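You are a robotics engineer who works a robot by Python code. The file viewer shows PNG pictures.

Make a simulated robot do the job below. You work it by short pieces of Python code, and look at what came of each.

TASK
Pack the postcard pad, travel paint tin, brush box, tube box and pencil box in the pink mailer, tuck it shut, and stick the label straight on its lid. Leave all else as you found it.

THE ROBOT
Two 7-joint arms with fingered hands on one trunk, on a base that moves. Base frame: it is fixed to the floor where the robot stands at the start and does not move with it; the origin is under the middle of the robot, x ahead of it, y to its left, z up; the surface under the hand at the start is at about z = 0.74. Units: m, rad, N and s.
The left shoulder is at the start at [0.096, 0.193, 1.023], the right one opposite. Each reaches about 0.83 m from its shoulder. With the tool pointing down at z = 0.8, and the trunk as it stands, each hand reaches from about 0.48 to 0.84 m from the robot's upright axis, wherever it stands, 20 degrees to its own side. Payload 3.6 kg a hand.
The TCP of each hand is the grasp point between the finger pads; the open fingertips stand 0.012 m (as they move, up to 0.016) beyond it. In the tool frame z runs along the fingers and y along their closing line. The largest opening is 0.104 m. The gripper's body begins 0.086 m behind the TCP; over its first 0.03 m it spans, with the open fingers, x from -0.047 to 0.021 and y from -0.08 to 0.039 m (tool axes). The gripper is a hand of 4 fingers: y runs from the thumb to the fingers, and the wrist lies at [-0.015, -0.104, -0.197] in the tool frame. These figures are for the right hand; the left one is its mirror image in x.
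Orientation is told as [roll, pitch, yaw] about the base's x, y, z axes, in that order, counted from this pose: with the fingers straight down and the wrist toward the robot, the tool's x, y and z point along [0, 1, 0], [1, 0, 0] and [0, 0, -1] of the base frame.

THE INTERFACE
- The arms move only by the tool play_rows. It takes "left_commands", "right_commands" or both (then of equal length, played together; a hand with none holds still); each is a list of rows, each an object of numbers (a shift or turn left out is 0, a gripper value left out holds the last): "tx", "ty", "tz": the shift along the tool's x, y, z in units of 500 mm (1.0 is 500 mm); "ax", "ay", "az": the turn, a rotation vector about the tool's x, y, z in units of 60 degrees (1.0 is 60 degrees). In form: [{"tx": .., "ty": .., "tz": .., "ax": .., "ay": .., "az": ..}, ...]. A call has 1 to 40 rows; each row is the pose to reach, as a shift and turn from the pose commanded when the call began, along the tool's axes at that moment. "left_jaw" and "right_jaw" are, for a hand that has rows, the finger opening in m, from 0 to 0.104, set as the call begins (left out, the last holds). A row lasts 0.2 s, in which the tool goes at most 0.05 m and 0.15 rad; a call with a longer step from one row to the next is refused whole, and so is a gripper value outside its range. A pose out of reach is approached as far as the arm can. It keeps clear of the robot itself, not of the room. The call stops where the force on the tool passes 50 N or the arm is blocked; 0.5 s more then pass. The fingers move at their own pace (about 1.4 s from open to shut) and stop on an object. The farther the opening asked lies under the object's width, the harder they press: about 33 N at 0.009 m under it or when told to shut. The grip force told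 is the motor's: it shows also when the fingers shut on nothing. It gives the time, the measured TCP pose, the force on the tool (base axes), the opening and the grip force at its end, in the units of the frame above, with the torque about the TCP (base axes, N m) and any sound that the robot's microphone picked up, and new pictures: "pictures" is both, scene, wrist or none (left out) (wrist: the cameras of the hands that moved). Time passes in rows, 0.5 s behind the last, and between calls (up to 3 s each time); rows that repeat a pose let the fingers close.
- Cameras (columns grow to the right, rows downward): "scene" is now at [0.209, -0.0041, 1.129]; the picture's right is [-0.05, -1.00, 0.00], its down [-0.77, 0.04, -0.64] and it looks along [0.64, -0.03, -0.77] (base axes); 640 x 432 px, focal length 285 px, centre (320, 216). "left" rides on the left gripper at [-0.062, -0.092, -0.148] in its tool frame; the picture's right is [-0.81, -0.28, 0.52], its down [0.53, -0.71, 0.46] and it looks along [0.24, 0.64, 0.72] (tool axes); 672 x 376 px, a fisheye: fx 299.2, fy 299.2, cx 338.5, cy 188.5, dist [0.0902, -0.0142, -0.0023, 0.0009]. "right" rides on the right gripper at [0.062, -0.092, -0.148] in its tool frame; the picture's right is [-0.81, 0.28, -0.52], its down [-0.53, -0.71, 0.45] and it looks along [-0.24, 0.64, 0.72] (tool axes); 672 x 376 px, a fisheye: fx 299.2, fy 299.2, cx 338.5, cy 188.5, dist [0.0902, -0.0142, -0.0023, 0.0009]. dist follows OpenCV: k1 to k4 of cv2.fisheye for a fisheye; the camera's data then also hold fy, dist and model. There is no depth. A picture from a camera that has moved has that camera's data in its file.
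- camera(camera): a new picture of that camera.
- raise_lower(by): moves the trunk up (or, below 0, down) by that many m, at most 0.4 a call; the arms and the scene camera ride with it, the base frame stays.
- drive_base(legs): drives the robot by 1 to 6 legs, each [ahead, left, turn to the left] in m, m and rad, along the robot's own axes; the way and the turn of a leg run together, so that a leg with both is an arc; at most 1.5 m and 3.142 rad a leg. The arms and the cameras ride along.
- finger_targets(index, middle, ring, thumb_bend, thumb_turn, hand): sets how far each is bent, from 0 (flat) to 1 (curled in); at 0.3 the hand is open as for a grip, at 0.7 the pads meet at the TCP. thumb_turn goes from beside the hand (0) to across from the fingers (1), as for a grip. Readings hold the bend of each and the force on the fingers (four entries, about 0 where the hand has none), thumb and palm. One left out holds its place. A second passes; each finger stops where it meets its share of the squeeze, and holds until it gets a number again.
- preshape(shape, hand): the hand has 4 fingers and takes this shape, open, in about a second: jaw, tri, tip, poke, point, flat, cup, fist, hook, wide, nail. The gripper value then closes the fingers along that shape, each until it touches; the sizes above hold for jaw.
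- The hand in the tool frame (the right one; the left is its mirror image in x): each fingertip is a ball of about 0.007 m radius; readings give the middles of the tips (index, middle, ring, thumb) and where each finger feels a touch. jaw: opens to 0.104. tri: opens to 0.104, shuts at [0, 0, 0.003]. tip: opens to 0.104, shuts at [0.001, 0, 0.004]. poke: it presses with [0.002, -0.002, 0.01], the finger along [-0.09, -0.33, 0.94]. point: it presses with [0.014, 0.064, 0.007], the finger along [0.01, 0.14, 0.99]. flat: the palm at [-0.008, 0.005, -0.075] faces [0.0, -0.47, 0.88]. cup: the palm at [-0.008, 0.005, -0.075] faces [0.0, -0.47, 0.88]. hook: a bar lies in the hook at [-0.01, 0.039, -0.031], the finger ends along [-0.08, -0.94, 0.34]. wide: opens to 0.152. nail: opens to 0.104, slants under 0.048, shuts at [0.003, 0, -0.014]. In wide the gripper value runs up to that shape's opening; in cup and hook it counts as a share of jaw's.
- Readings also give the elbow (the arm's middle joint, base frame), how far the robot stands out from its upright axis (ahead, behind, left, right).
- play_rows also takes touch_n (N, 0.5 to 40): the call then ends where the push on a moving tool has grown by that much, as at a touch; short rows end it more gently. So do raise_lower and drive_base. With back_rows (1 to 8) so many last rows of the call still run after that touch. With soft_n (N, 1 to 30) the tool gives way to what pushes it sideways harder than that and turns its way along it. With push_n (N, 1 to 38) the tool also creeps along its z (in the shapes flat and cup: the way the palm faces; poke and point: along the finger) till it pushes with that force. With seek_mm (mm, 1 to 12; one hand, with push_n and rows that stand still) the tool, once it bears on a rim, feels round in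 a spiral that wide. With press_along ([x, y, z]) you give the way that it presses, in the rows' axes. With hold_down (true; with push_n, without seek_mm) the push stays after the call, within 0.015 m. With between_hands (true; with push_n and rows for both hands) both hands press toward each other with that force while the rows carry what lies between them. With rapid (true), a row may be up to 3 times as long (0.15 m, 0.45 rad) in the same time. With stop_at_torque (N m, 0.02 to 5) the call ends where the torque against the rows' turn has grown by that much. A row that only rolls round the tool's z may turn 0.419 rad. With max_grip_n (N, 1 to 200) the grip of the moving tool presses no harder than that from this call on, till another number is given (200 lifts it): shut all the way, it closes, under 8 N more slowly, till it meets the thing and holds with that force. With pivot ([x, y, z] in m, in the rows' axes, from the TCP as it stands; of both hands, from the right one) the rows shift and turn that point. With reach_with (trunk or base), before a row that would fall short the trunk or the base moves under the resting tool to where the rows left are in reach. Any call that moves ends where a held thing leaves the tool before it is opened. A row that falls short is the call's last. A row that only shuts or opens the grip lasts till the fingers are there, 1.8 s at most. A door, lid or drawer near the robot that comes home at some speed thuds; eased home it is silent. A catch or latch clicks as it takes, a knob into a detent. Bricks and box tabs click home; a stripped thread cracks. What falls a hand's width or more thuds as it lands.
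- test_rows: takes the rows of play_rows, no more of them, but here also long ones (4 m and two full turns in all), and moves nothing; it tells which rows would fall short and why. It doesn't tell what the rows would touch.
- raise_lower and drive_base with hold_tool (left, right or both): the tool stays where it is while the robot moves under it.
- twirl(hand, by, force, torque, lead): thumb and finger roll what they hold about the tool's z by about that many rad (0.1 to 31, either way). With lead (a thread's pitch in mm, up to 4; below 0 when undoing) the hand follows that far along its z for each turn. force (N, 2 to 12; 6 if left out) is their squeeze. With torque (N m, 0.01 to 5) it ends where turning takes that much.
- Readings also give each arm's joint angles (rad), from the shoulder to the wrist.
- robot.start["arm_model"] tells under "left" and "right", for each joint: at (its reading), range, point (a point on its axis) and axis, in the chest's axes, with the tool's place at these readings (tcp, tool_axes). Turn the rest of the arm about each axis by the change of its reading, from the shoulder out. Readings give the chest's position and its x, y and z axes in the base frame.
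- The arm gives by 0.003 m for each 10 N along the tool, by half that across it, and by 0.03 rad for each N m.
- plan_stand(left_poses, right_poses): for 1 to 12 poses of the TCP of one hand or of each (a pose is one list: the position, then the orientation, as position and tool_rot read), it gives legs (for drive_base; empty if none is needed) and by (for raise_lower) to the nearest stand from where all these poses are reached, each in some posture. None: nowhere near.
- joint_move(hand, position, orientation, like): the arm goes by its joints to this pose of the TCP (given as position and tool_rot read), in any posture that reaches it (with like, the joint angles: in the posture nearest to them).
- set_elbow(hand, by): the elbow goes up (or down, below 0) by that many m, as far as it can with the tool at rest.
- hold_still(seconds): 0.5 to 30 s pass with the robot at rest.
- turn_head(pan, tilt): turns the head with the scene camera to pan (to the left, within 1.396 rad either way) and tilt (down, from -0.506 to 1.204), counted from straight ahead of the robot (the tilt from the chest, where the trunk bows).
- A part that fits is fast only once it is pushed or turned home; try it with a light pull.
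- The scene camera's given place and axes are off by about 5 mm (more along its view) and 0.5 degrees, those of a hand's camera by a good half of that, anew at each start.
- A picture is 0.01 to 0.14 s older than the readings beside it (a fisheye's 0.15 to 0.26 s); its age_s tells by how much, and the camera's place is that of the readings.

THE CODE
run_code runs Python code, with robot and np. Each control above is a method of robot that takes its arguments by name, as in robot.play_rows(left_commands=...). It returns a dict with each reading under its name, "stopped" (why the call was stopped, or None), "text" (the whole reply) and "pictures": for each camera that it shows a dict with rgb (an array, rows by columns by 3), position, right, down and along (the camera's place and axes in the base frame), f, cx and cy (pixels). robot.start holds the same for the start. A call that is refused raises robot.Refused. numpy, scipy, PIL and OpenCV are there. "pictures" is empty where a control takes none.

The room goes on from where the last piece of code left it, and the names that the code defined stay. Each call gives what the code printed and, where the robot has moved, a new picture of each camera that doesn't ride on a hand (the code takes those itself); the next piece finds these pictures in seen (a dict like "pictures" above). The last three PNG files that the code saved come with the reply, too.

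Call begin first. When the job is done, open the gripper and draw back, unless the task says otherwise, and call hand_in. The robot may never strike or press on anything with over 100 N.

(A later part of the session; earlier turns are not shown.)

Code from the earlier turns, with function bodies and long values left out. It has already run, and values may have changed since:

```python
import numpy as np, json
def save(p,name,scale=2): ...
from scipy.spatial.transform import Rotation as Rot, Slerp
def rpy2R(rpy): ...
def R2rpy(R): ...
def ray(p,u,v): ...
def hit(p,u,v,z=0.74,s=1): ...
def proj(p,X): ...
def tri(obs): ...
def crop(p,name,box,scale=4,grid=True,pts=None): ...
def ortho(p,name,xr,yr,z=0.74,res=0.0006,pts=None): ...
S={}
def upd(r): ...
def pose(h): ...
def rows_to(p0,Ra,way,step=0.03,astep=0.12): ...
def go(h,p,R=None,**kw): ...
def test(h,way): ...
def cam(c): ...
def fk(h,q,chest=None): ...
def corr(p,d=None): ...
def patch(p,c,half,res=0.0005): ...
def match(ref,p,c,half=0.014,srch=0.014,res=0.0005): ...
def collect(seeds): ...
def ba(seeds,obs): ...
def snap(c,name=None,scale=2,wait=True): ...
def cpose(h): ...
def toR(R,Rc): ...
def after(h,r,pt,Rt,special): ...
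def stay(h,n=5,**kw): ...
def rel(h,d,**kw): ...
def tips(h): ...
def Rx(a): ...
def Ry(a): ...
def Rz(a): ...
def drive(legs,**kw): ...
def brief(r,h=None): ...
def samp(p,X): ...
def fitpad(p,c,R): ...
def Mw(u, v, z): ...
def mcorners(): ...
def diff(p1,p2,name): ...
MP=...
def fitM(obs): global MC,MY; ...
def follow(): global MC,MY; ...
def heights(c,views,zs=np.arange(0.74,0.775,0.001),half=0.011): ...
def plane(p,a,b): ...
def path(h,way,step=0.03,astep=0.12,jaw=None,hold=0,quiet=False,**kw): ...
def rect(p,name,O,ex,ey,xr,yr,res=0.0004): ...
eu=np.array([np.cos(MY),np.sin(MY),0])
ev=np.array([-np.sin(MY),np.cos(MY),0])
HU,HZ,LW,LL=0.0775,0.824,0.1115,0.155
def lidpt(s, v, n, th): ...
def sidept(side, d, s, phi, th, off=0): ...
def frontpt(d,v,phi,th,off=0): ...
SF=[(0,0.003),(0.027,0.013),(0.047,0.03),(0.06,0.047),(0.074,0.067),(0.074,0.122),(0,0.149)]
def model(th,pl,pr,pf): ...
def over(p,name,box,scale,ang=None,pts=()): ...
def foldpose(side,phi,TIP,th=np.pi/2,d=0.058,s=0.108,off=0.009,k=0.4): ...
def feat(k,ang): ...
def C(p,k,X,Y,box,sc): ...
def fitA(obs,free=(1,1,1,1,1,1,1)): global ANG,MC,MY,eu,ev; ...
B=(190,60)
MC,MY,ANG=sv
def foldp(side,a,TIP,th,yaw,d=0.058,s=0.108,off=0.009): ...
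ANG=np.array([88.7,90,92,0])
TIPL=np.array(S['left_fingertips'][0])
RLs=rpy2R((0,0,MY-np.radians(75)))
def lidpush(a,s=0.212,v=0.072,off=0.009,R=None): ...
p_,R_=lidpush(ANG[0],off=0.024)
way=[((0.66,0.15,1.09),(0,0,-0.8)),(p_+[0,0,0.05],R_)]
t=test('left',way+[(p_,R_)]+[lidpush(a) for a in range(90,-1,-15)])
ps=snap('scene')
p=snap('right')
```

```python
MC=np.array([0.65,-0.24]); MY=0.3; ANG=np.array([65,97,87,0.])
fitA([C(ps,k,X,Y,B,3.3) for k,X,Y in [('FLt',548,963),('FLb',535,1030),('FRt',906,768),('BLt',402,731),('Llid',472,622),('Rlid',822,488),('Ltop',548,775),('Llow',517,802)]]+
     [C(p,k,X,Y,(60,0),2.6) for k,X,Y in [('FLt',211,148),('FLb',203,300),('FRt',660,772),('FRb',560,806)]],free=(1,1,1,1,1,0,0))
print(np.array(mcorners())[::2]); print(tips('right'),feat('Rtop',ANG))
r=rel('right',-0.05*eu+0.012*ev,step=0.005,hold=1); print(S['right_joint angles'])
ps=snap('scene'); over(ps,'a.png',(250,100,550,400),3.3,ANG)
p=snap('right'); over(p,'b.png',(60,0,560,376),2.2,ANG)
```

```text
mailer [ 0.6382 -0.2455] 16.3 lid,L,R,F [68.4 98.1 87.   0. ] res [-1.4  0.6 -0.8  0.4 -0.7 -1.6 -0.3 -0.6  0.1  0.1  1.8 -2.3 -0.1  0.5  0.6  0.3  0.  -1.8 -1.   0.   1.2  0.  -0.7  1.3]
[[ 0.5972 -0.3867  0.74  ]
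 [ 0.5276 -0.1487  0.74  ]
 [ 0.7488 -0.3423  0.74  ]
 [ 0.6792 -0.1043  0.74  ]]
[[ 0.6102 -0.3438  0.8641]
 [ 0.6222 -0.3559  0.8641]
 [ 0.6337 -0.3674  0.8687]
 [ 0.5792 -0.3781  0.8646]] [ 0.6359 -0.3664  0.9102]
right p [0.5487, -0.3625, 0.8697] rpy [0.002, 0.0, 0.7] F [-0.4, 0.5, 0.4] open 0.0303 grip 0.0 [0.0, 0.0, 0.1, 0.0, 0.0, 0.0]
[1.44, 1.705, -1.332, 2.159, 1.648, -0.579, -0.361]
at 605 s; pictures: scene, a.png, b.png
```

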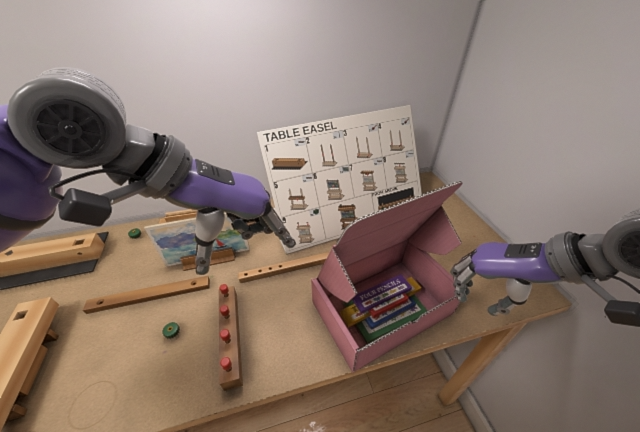

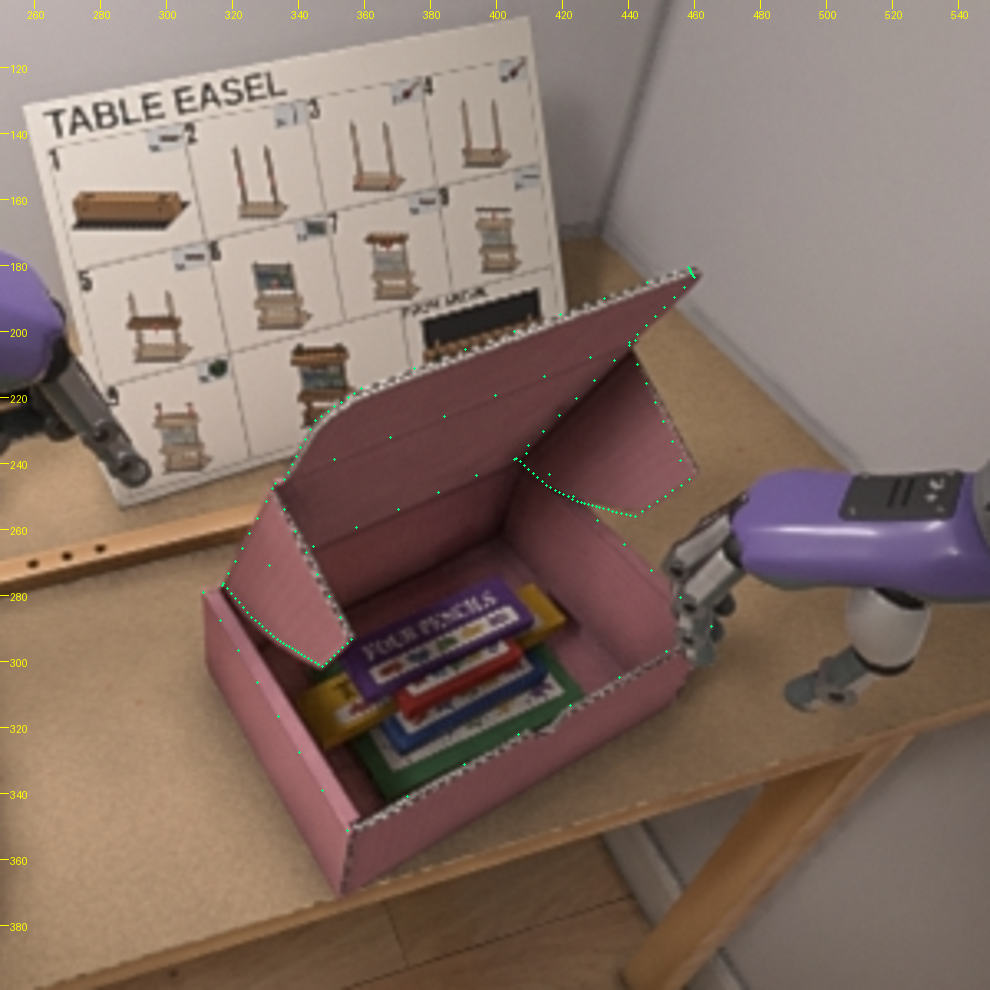

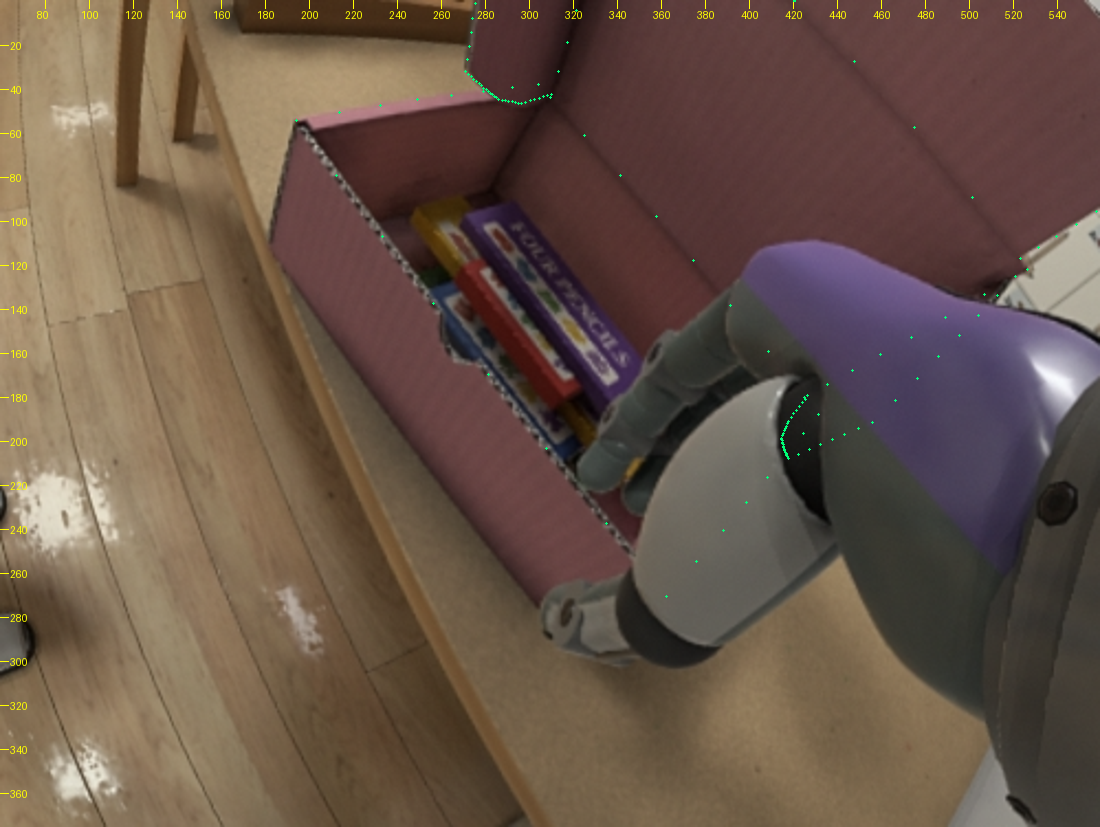

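```python
from scipy.spatial import cKDTree
def spheres(h,T=None):
    T=np.array(S[h+'_fingertips'] if T is None else T,float).copy()
    if h=='left': T[:,0]*=-1
    L=[]
    def seg(a,b,r0,r1,n,name):
        for t in np.linspace(0,1,n): L.append((np.array(a)*(1-t)+np.array(b)*t,r0*(1-t)+r1*t,name))
    for i,x in enumerate((0.012,-0.012,-0.035)):
        m=np.array([x,0.027,-0.085]); t=T[i]; d=t-m; D=min(np.linalg.norm(d),0.0969); e=d/np.linalg.norm(d)
        a=(0.047**2-0.05**2+D**2)/(2*D); hh=np.sqrt(max(0.047**2-a**2,0)); n=np.array([0,e[2],-e[1]]); pip=m+a*e+hh*n
        seg(m,pip,0.011,0.009,5,'f%d'%i); seg(pip,t-0.012*(t-pip)/np.linalg.norm(t-pip),0.009,0.008,5,'f%d'%i); L.append((t,0.008,'tip%d'%i))
    b=np.array([0.004,-0.032,-0.09]); t=T[3]; mid=(b+t)/2+np.array([0,-0.008,0])
    seg(b,mid,0.018,0.013,4,'thumb'); seg(mid,t-0.012*(t-mid)/np.linalg.norm(t-mid),0.012,0.009,5,'thumb'); L.append((t,0.008,'tip3'))
    for x in (0.003,-0.027): seg([x,0.015,-0.10],[x,-0.045,-0.135],0.021,0.024,5,'palm')
    seg([-0.015,-0.06,-0.15],[-0.015,-0.075,-0.165],0.038,0.038,2,'flange'); L.append((np.array([-0.015,-0.115,-0.21]),0.062,'wrist'))
    seg([0.02,-0.07,-0.155],[0.066,-0.096,-0.156],0.012,0.022,4,'cam')
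    P=np.array([l[0] for l in L]); 
    if h=='left': P[:,0]*=-1
    return P,np.array([l[1] for l in L]),[l[2] for l in L]
def mailerpts(ang):
    from matplotlib.path import Path as MPath
    return None
def mailerpts(ang):
    th,pl,pr,pf=np.radians(ang); P=[];N=[]
    g=0.005
    def add(name,l): P.extend(l); N.extend([name]*len(l))
    add('lid',[lidpt(s,v,0,th) for s in np.arange(0,LL+1e-6,g) for v in np.linspace(-LW,LW,45)])
    add('front',[frontpt(d,v,pf,th) for d in np.linspace(0,0.076,16) for v in np.linspace(-.107,.107,43)])
    for sd,ph in((1,pl),(-1,pr)):
        add('side%d'%sd,[sidept(sd,d,s,ph,th) for d in np.linspace(0,0.074,15) for s in np.arange(np.interp(d,[0,.027,.047,.06,.074],[.003,.013,.03,.047,.067]),0.149-0.365*d+0.002,g)])
    zs=np.linspace(0.74,0.823,17)
    add('wallFB',[Mw(a*0.0775,v,z) for a in(-1,1) for v in np.linspace(-.124,.124,50) for z in zs])
    add('wallLR',[Mw(u,b,z) for b in(-.123,-.117,.117,.123) for u in np.linspace(-.079,.079,32) for z in zs])
    return np.array(P),N
def clear(h,way,ang=None,T=None,skip=(),start=None):
    Pm,N=mailerpts(ANG if ang is None else ang); tree=cKDTree(Pm); P,rad,nm=spheres(h,T)
    keep=np.array([n not in skip for n in nm]); P,rad=P[keep],rad[keep]; nm=[n for n in nm if n not in skip]
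    pc,Rc=cpose(h) if start is None else start; out=[]
    for p,R in way:
        R=toR(R,Rc); p=np.array(p,float); rv=Rot.from_matrix(Rc.T@R).as_rotvec(); n=max(2,int(max(np.linalg.norm(p-pc)/0.006,np.linalg.norm(rv)/0.04))); best=(9,)
        for t in np.linspace(0,1,n+1):
            W=pc+(p-pc)*t+P@(Rc@Rot.from_rotvec(rv*t).as_matrix()).T; d,j=tree.query(W); d=d-rad-0.0015; i=d.argmin()
            if d[i]<best[0]: best=(round(float(d[i]),4),nm[i],N[j[i]],round(float(t),2))
        out.append(best); pc,Rc=p,R
    print('clearance',h,out); return min(o[0] for o in out)
r=drive([[-0.04,0,0]])
RM=rpy2R((0,0,MY))
way=[(Mw(-0.115,-0.07,0.86),RM),(Mw(-0.11,0.005,0.86),RM),(Mw(-0.0765,0.005,0.85),RM),(Mw(-0.0765,0.005,0.797),RM)]
clear('right',way); t=test('right',way)
```

```text
left p [0.5675, -0.012, 0.9991] rpy [-0.004, 0.001, -1.377] F [0.5, 0.0, 1.1] open 0.0974 grip 0.1 [0.0, 0.0, 0.0, 0.1, 0.0, 0.0]
right p [0.5073, -0.3621, 0.871] rpy [0.001, 0.0, 0.7] F [0.4, 0.3, 0.0] open 0.0303 grip 0.0 [0.1, 0.0, 0.0, 0.1, 0.0, 0.0]
base [0.1266, -0.0364, 0.001] [0.494, 0.26, 0.449, 0.569]
clearance right [(0.0248, 'f2', 'side-1', 1.0), (0.0247, 'tip1', 'wallFB', 1.0), (0.0185, 'tip0', 'wallFB', 0.6), (0.0126, 'tip0', 'wallFB', 0.62)]
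8 rows: every row is in reach
right fingertips at the last pose, as now bent (base frame): [[0.584, -0.251, 0.792], [0.589, -0.267, 0.792], [0.594, -0.283, 0.796], [0.541, -0.269, 0.793]]
at 609 s; pictures: scene
```

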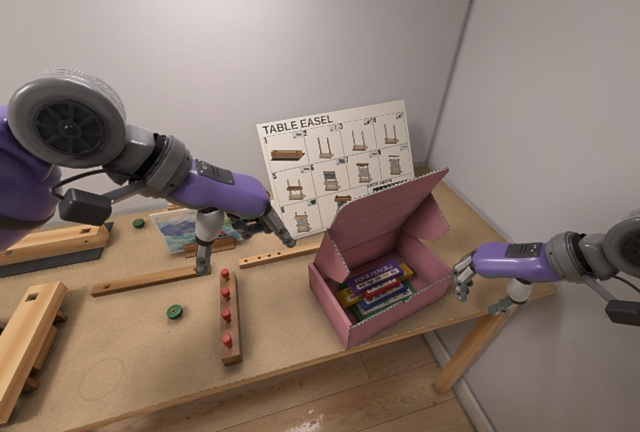

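```python
r=go('left',(0.60,0.17,1.0),None,step=0.025,quiet=True)
r=path('right',way[:3],step=0.015,hold=1,quiet=True)
r=path('right',way[3:],step=0.005,touch_n=3,hold=1)
r=stay('right',8,jaw=0.0,max_grip_n=22)
pG,RG=cpose('right'); MC1=MC.copy(); MY1=MY; p1=pose('right')[0]
r=path('right',[(pG+[0.018,0.01,0],RG),(pG+[0.022,0.07,0],RG)],step=0.004,touch_n=8,hold=1)
MC=MC1+(pose('right')[0]-p1)[:2]
p=snap('right'); over(p,'b.png',(60,0,560,376),2.2,ANG)
ps=snap('scene'); over(ps,'a.png',(220,100,520,400),3.3,ANG)
```

```text
right p [0.5643, -0.2622, 0.7967] rpy [0.002, 0.002, 0.286] F [-0.6, 0.7, 0.2] open 0.0303 grip 0.1 [0.1, 0.0, 0.0, 0.0, 0.0, 0.0]
right p [0.5645, -0.2626, 0.7964] rpy [0.0, 0.001, 0.288] F [1.3, 0.1, 0.0] open 0.0002 grip 21.6 [12.5, 2.9, 4.7, 0.0, 19.8, 0.0]
right p [0.5846, -0.1927, 0.7976] rpy [0.001, 0.0, 0.285] F [0.3, -0.9, 0.8] open 0.0002 grip 22.0 [15.8, 2.3, 1.4, 0.1, 19.9, 0.0]
at 628 s; pictures: scene, b.png, a.png
```

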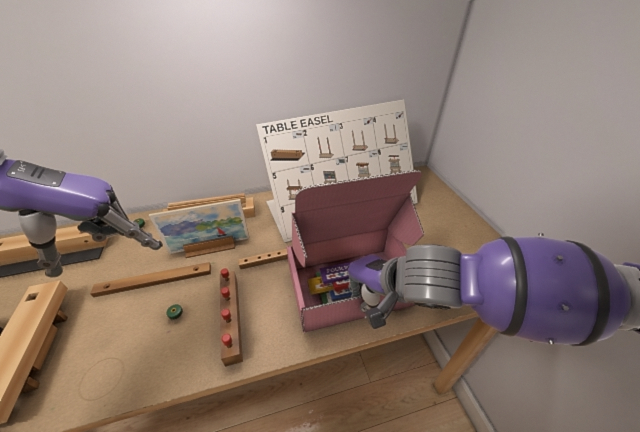

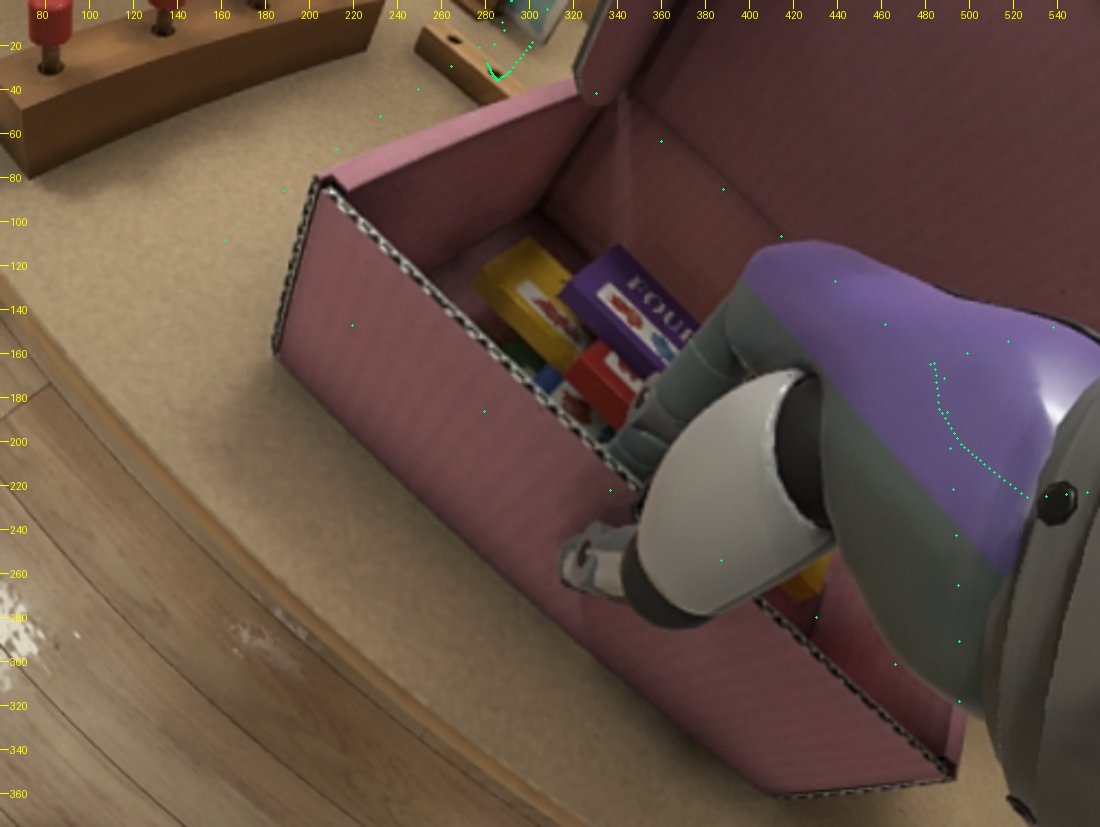

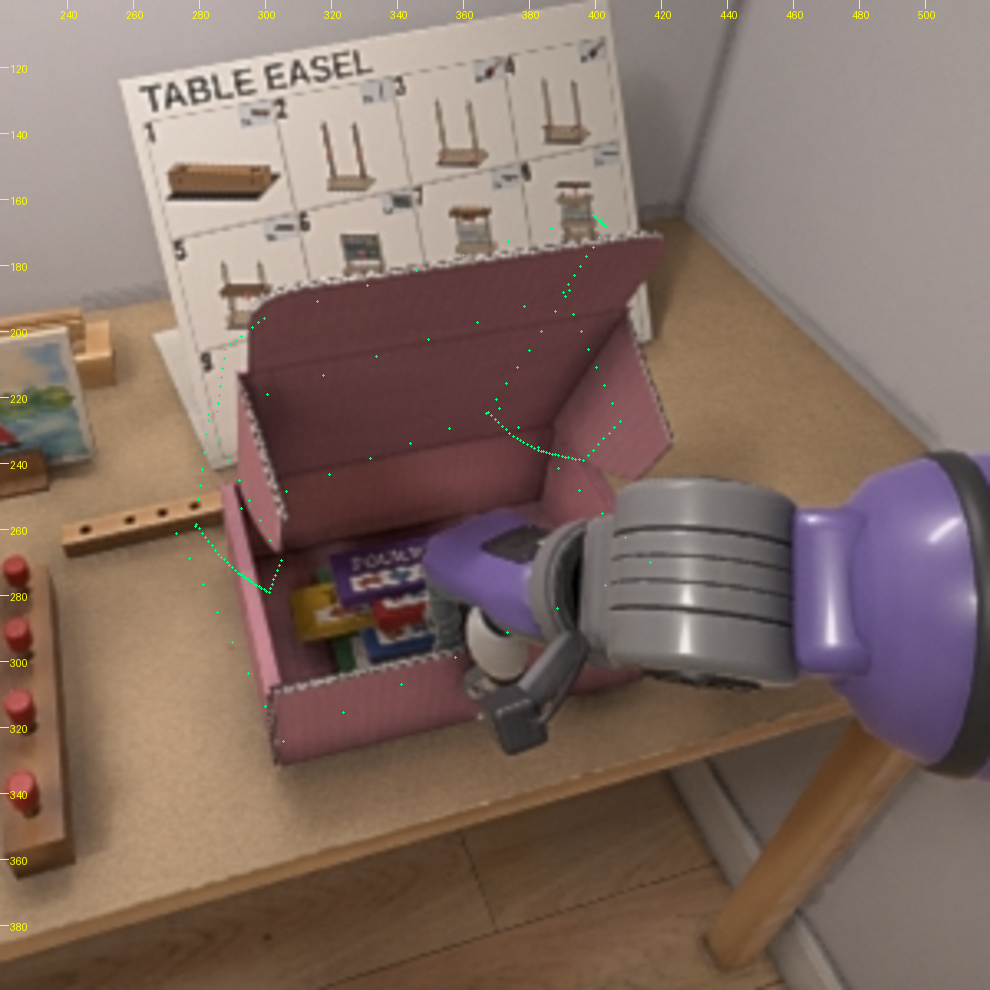

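```python
import inspect
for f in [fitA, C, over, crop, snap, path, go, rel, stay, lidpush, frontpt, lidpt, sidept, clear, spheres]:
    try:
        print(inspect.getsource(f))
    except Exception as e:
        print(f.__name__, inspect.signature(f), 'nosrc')
print(MC,MY,ANG)
ps=snap('scene','s')
pr=snap('right','r')
pl=snap('left','l')
```

```text
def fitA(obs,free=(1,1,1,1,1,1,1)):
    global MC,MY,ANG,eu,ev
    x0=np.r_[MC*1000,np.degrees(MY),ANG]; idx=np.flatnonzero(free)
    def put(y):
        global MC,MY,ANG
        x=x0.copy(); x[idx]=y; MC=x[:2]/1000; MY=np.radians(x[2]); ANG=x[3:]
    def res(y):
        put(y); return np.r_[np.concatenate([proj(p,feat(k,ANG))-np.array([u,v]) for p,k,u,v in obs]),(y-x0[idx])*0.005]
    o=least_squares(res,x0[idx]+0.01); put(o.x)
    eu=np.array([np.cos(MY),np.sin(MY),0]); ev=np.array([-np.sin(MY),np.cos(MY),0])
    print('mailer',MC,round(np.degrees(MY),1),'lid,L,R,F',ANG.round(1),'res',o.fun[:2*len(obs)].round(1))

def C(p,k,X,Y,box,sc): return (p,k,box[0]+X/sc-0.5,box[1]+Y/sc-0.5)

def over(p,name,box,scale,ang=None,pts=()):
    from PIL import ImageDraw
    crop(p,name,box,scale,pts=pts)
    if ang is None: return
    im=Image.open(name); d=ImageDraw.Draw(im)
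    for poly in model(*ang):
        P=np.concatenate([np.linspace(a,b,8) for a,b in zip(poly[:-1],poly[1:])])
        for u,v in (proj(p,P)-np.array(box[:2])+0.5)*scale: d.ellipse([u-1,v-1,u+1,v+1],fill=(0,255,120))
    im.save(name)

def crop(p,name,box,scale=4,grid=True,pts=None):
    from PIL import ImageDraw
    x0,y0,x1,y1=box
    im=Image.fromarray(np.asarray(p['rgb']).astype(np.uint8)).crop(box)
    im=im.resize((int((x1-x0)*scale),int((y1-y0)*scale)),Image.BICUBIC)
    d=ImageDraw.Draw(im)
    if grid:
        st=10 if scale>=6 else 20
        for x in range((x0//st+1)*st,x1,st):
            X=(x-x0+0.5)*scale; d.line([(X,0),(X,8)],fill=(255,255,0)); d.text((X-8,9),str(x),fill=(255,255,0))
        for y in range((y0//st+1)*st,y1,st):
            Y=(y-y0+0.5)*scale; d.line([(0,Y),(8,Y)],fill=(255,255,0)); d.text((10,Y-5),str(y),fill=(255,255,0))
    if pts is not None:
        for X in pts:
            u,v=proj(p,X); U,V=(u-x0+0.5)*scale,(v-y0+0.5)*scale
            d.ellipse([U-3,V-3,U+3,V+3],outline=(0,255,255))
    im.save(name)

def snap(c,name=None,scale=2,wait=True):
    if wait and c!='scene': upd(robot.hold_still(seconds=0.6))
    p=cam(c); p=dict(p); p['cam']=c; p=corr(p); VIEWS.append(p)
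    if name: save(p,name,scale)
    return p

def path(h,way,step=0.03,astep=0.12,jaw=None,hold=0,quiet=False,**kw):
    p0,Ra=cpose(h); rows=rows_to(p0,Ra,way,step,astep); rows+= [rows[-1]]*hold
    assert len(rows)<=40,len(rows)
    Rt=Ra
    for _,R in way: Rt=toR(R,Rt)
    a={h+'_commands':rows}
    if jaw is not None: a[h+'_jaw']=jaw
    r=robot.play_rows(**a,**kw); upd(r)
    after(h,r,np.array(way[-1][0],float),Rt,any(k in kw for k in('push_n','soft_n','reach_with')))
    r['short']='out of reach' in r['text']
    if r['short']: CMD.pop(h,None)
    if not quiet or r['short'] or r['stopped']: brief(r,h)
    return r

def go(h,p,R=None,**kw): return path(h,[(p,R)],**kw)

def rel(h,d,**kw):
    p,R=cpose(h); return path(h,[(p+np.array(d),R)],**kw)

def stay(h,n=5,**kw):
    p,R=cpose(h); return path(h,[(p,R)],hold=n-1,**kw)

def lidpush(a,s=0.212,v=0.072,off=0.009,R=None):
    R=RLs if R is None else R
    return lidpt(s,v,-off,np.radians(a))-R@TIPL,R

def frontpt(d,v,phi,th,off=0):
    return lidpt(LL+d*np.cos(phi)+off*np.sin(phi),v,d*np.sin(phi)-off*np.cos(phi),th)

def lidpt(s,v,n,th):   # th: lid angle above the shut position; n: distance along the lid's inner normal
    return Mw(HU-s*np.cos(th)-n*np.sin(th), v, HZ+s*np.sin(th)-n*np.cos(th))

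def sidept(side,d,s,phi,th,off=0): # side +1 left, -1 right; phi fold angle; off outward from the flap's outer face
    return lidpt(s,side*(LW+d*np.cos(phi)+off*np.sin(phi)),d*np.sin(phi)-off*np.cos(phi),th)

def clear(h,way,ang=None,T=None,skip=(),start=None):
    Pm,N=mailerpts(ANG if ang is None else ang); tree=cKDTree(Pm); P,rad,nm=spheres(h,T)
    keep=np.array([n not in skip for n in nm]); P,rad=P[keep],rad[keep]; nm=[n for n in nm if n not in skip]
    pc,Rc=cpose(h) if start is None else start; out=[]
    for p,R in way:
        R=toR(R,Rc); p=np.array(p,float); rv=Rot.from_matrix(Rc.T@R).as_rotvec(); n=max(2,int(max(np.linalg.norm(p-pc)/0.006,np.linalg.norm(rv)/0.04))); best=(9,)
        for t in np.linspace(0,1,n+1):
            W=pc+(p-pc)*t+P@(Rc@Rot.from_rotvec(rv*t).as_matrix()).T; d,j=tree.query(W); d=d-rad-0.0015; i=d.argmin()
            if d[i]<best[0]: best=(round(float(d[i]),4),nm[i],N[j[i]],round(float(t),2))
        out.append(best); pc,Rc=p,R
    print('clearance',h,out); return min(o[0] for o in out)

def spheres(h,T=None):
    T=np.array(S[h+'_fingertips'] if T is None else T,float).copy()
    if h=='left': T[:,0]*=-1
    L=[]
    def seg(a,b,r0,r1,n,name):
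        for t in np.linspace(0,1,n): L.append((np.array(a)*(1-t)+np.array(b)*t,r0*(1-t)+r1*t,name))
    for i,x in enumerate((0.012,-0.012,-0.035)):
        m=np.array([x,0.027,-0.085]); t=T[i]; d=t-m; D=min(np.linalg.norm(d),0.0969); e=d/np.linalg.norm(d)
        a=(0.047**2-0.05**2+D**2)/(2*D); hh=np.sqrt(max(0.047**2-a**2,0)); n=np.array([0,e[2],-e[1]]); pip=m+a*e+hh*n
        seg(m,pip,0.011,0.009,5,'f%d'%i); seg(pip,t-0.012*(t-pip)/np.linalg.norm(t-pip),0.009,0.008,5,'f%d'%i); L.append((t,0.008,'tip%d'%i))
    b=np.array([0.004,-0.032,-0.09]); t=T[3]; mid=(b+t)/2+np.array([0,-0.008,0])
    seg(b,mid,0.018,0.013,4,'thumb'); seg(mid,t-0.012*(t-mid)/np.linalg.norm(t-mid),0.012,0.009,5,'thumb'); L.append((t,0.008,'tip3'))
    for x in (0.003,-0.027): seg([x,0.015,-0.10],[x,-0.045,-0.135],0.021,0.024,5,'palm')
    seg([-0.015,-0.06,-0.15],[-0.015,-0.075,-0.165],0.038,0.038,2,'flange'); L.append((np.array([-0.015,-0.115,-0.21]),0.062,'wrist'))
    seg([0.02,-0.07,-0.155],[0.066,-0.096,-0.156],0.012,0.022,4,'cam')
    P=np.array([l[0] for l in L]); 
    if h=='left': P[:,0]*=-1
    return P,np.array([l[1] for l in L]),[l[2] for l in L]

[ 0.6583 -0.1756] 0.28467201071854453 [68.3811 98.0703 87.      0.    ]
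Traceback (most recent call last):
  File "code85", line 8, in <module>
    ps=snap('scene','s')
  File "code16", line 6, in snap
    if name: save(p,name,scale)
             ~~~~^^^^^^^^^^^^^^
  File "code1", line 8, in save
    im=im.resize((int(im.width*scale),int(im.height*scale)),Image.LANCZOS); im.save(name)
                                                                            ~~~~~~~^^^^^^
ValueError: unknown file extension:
at 630 s; pictures: none, as the robot has not moved
```

```python
ps=snap('scene','s.png')
pr=snap('right','r.png')
pl=snap('left','l.png')
print(S.keys())
```

```text
dict_keys(['stopped', 'clock', 'left_position', 'left_tool_rot', 'left_force', 'left_moment', 'left_opening', 'left_finger_force', 'left_shape', 'left_bend', 'left_finger forces', 'left_fingertips', 'left_joint angles', 'left_elbow', 'right_position', 'right_tool_rot', 'right_force', 'right_moment', 'right_opening', 'right_finger_force', 'right_shape', 'right_bend', 'right_finger forces', 'right_fingertips', 'right_joint angles', 'right_elbow', 'trunk travel left (down, up)', 'robot x, y, heading', 'stands out', 'chest position', 'chest axes', 'head pan, tilt', "right joints allow a turn about the tool's z of", "left joints allow a turn about the tool's z of", 'left_mean force', 'right_mean force', 'right_touch', 'stopped in row 13 (right hand)', 'stopped in row 11 (right hand)', 'stopped in row 7 (right hand)', 'stopped in row 14 (right hand)', 'stopped in row 15 (right hand)', 'right hand out of reach, approached as far as the arm can', 'left_touch', 'left hand out of reach, approached as far as the arm can', 'short', 'stopped in row 8 (right hand)', 'stopped in row 10 (right hand)', 'left_still pressing with', 'right_still pressing with'])
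at 635 s; pictures: scene, s.png, r.png, l.png
```

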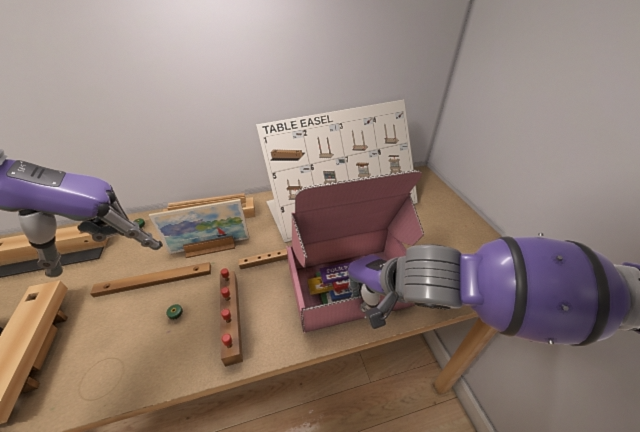

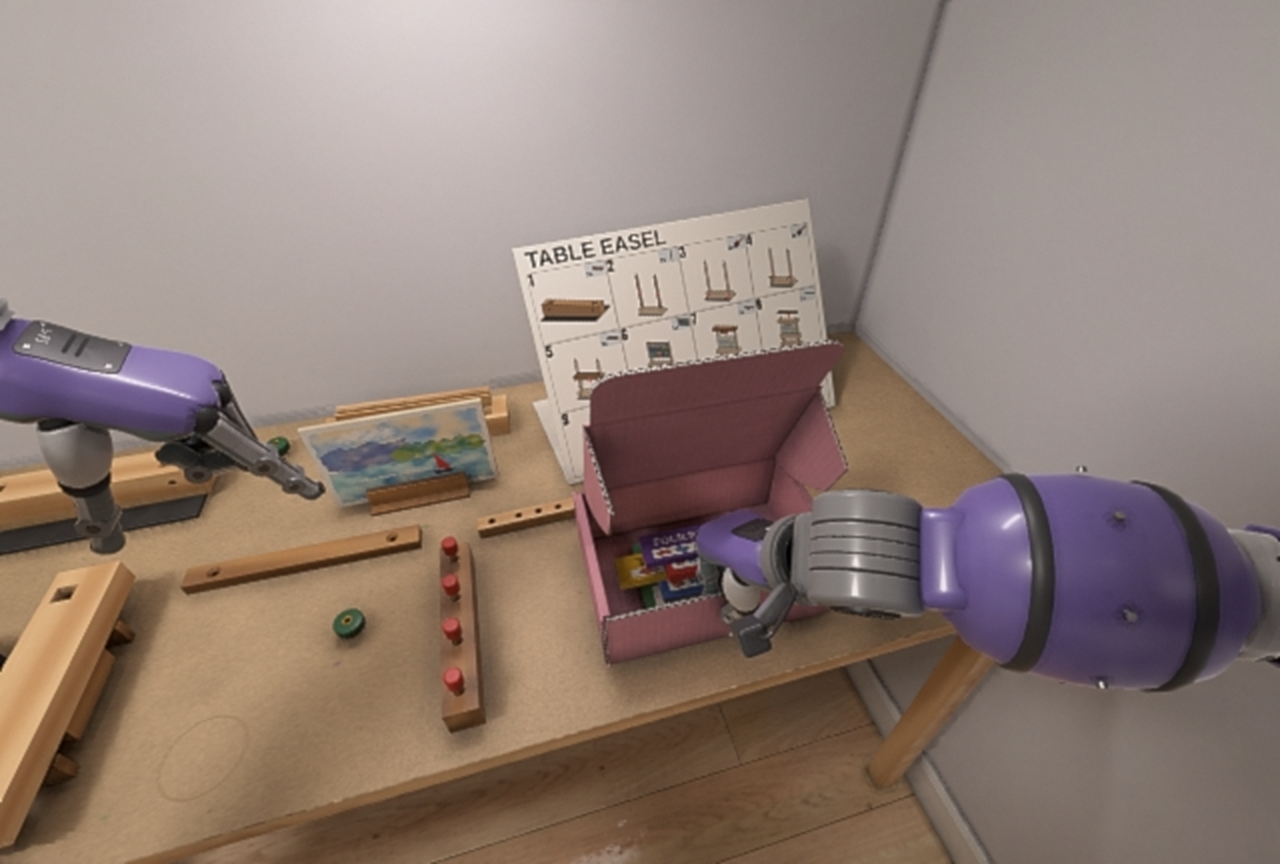

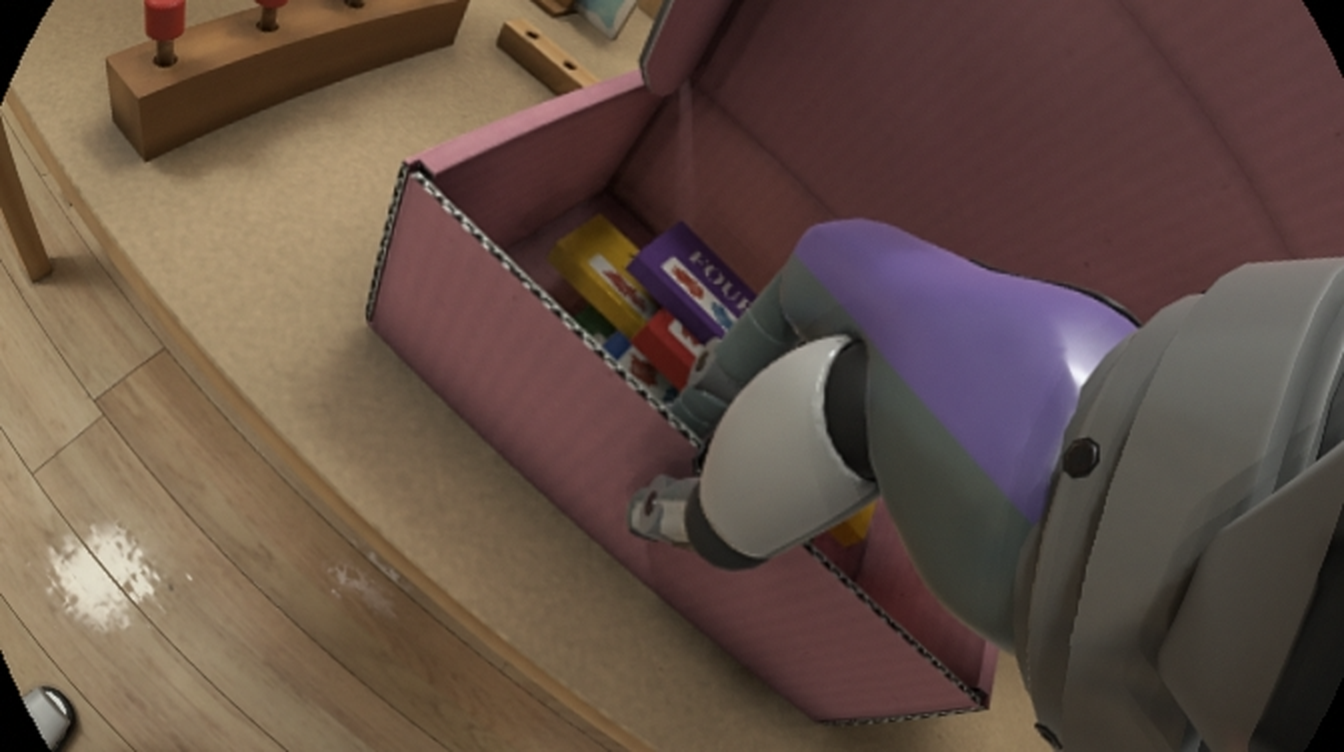

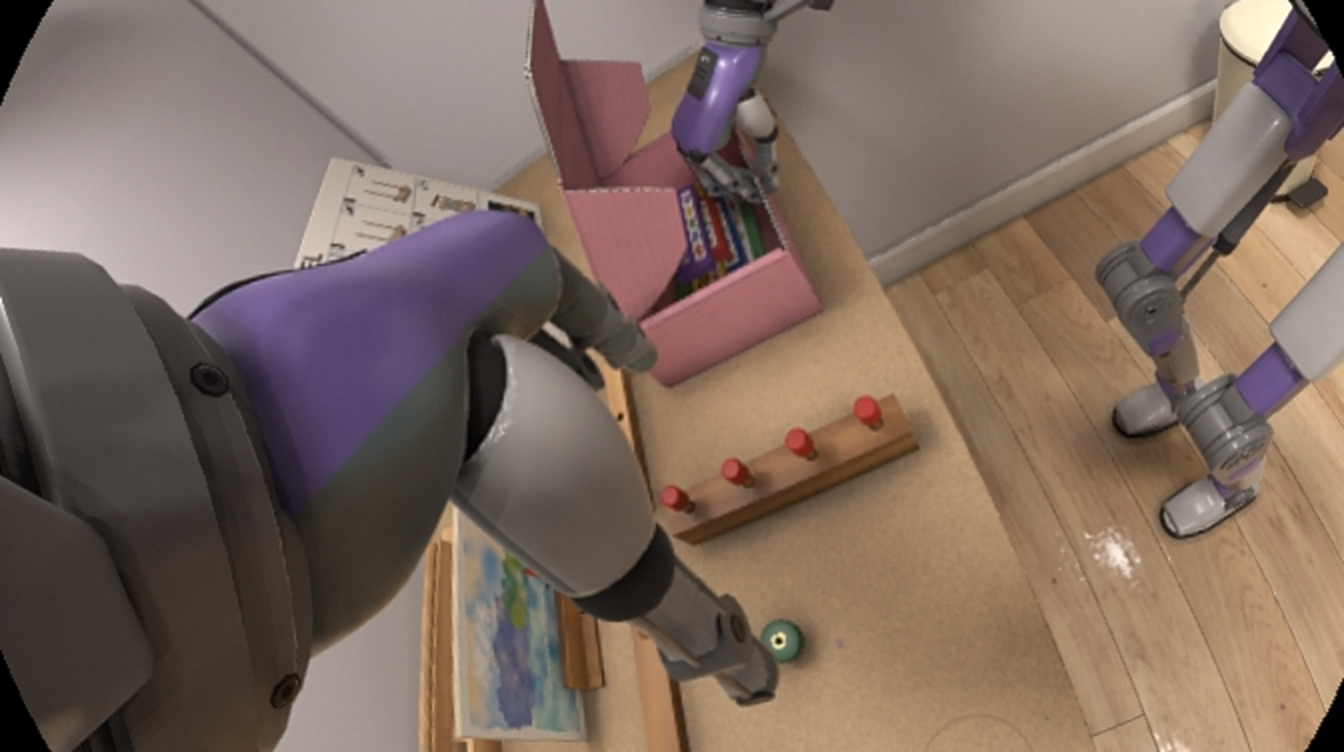

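```python
MY=np.radians(3); MC=np.array([0.665,-0.195])
b0=(0,0)
obs=[C(ps,'FLt',604,620,b0,2),C(ps,'FLb',608,664,b0,2),C(ps,'BLt',574,496,b0,2),C(ps,'Llid',584,426,b0,2),C(ps,'Rlid',820,388,b0,2),C(ps,'Rtop',848,465,b0,2),C(ps,'Ltop',614,513,b0,2),
     C(pr,'FLt',406,162,b0,2),C(pr,'FLb',369,321,b0,2),C(pr,'FRt',990,707,b0,2),C(pr,'FRb',822,724,b0,2),
     C(pl,'FLt',785,250,b0,2),C(pl,'FLb',822,309,b0,2),C(pl,'BLb',667,386,b0,2),C(pl,'Llid',564,191,b0,2),C(pl,'Ltop',675,190,b0,2),C(pl,'Rtop',640,64,b0,2)]
fitA(obs,free=(1,1,1,1,1,1,0))
over(ps,'a.png',(260,150,460,350),4.5,ANG)
over(pl,'b.png',(240,0,460,220),4,ANG)
print(S['robot x, y, heading'],S['chest position'],S['right_position'],S['right_tool_rot'])
```

```text
mailer [ 0.6638 -0.1939] 3.2 lid,L,R,F [67.9 97.2 81.8  0. ] res [-1.  -0.5 -0.8 -0.  -0.3 -1.4  0.4 -0.4  0.5 -1.3 -0.3  1.7 -1.1  1.3  1.4  0.6 -0.4  0.1 -1.9 -1.3 -1.1 -1.2  0.6  0.3  0.4  0.4  0.3  0.5 -1.7 -6.1  0.3
 -2.4 -0.5 -2.1]
[0.1264, -0.0364, 0.001] [0.1786, -0.0363, 1.1686] [0.5847, -0.1927, 0.7973] [0.0, 0.001, 0.28]
at 635 s; pictures: a.png, b.png
```

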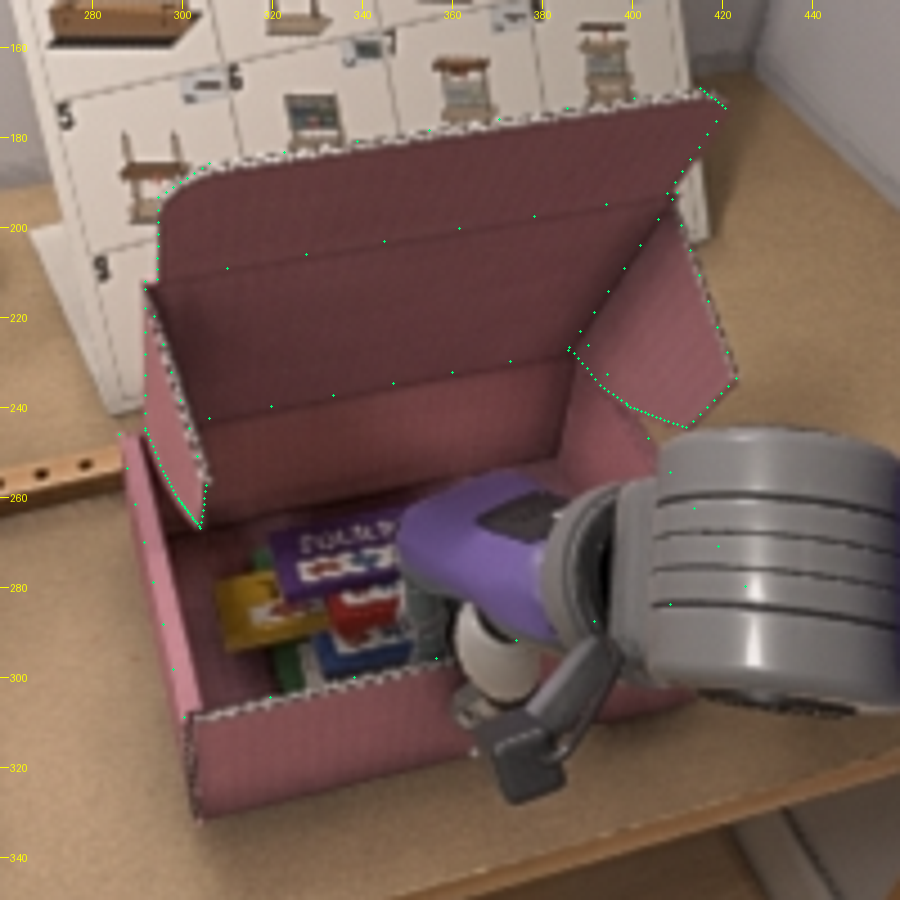

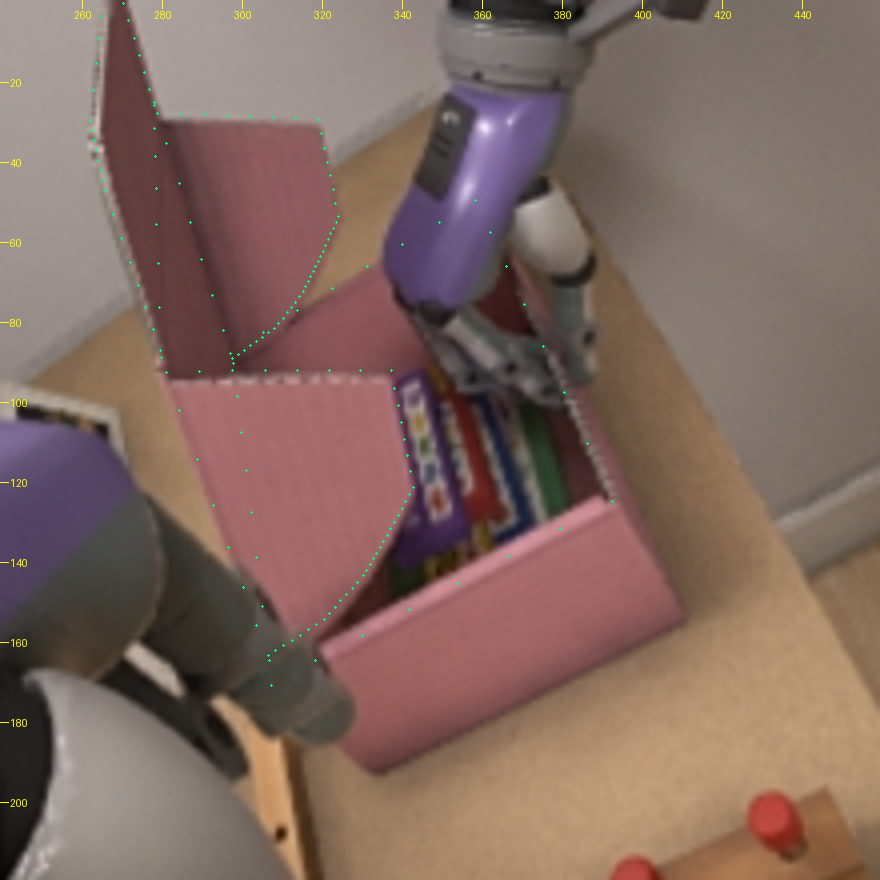

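```python
print(SF)
r=stay('right',5,jaw=0.03)
p,R=cpose('right')
way=[(p+np.array([0,0,0.02]),R),(p+np.array([0,0,0.046])-0.012*eu,R),(p+np.array([0,0,0.052])-0.07*eu,R)]
c=clear('right',way)
t=test('right',way); print(t['text'][:200])
```

```text
[(0, 0.003), (0.027, 0.013), (0.047, 0.03), (0.06, 0.047), (0.074, 0.067), (0.074, 0.122), (0, 0.149)]
right p [0.5846, -0.1926, 0.7977] rpy [-0.001, 0.001, 0.284] F [0.0, 0.6, -0.1] open 0.0301 grip 0.0 [0.0, 0.0, 0.1, 0.0, 0.0, 0.1]
clearance right [(0.0094, 'tip0', 'wallFB', 0.67), (0.0039, 'tip0', 'wallFB', 0.5), (0.0075, 'tip0', 'wallFB', 0.11)]
4 rows: every row is in reach
right fingertips at the last pose, as now bent (base frame): [[0.536, -0.184, 0.844], [0.541, -0.201, 0.844], [0.545, -0.217, 0.848], [0.494, -0.203, 0.845]]
every row is in reach
right fingertips at the last pose, as now bent (base frame): [[0.536, -0.184, 0.844], [0.541, -0.201, 0.844], [0.545, -0.217, 0.848], [0.494, -0.203, 0.845]]
at 639 s; pictures: scene
```

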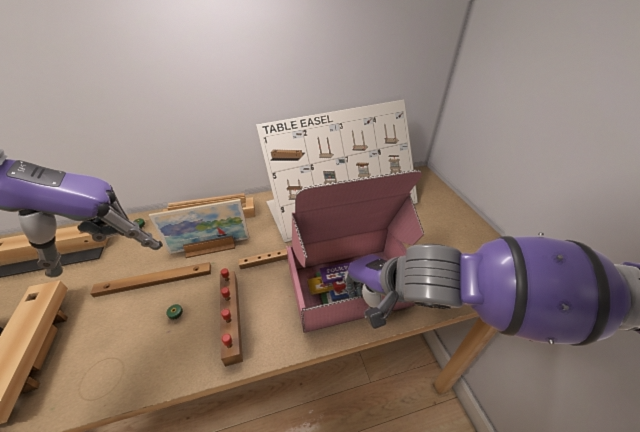

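```python
p,R=cpose('right')
Rv=rpy2R((0,0,MY))
way=[(p+np.array([0,0,0.05]),R),(p+np.array([0,0,0.056])-0.07*eu,R),(Mw(-0.15,-0.176,0.85),Rv)]
c=clear('right',way)
t=test('right',way); print(t['text'][:100])
if c>0.003 and 'every row' in t['text']:
    path('right',way,step=0.02)
    pr=snap('right'); ps=snap('scene')
    over(pr,'a.png',(200,0,480,200),4,ANG)
    over(ps,'b.png',(260,150,460,350),4.5,ANG)
```

```text
clearance right [(0.0094, 'tip0', 'wallFB', 0.38), (0.0125, 'tip0', 'wallFB', 0.27), (0.0433, 'tip2', 'wallFB', 0.0)]
7 rows: every row is in reach
right fingertips at the last pose, as now bent (base frame): [[0.546, -0.371, 0.845], [0.547, -0.388, 0.845], [0.548, -0.405, 0.849], [0.502, -0.379, 0.845]]
every row is in reach
right fingertips at the last pose, as now bent (base frame): [[0.546, -0.371, 
right p [0.5241, -0.3783, 0.8505] rpy [0.002, -0.004, 0.055] F [-0.5, -0.5, 0.1] open 0.0301 grip 0.0 [0.0, 0.0, 0.1, 0.0, 0.0, 0.1]
at 646 s; pictures: scene, a.png, b.png
```

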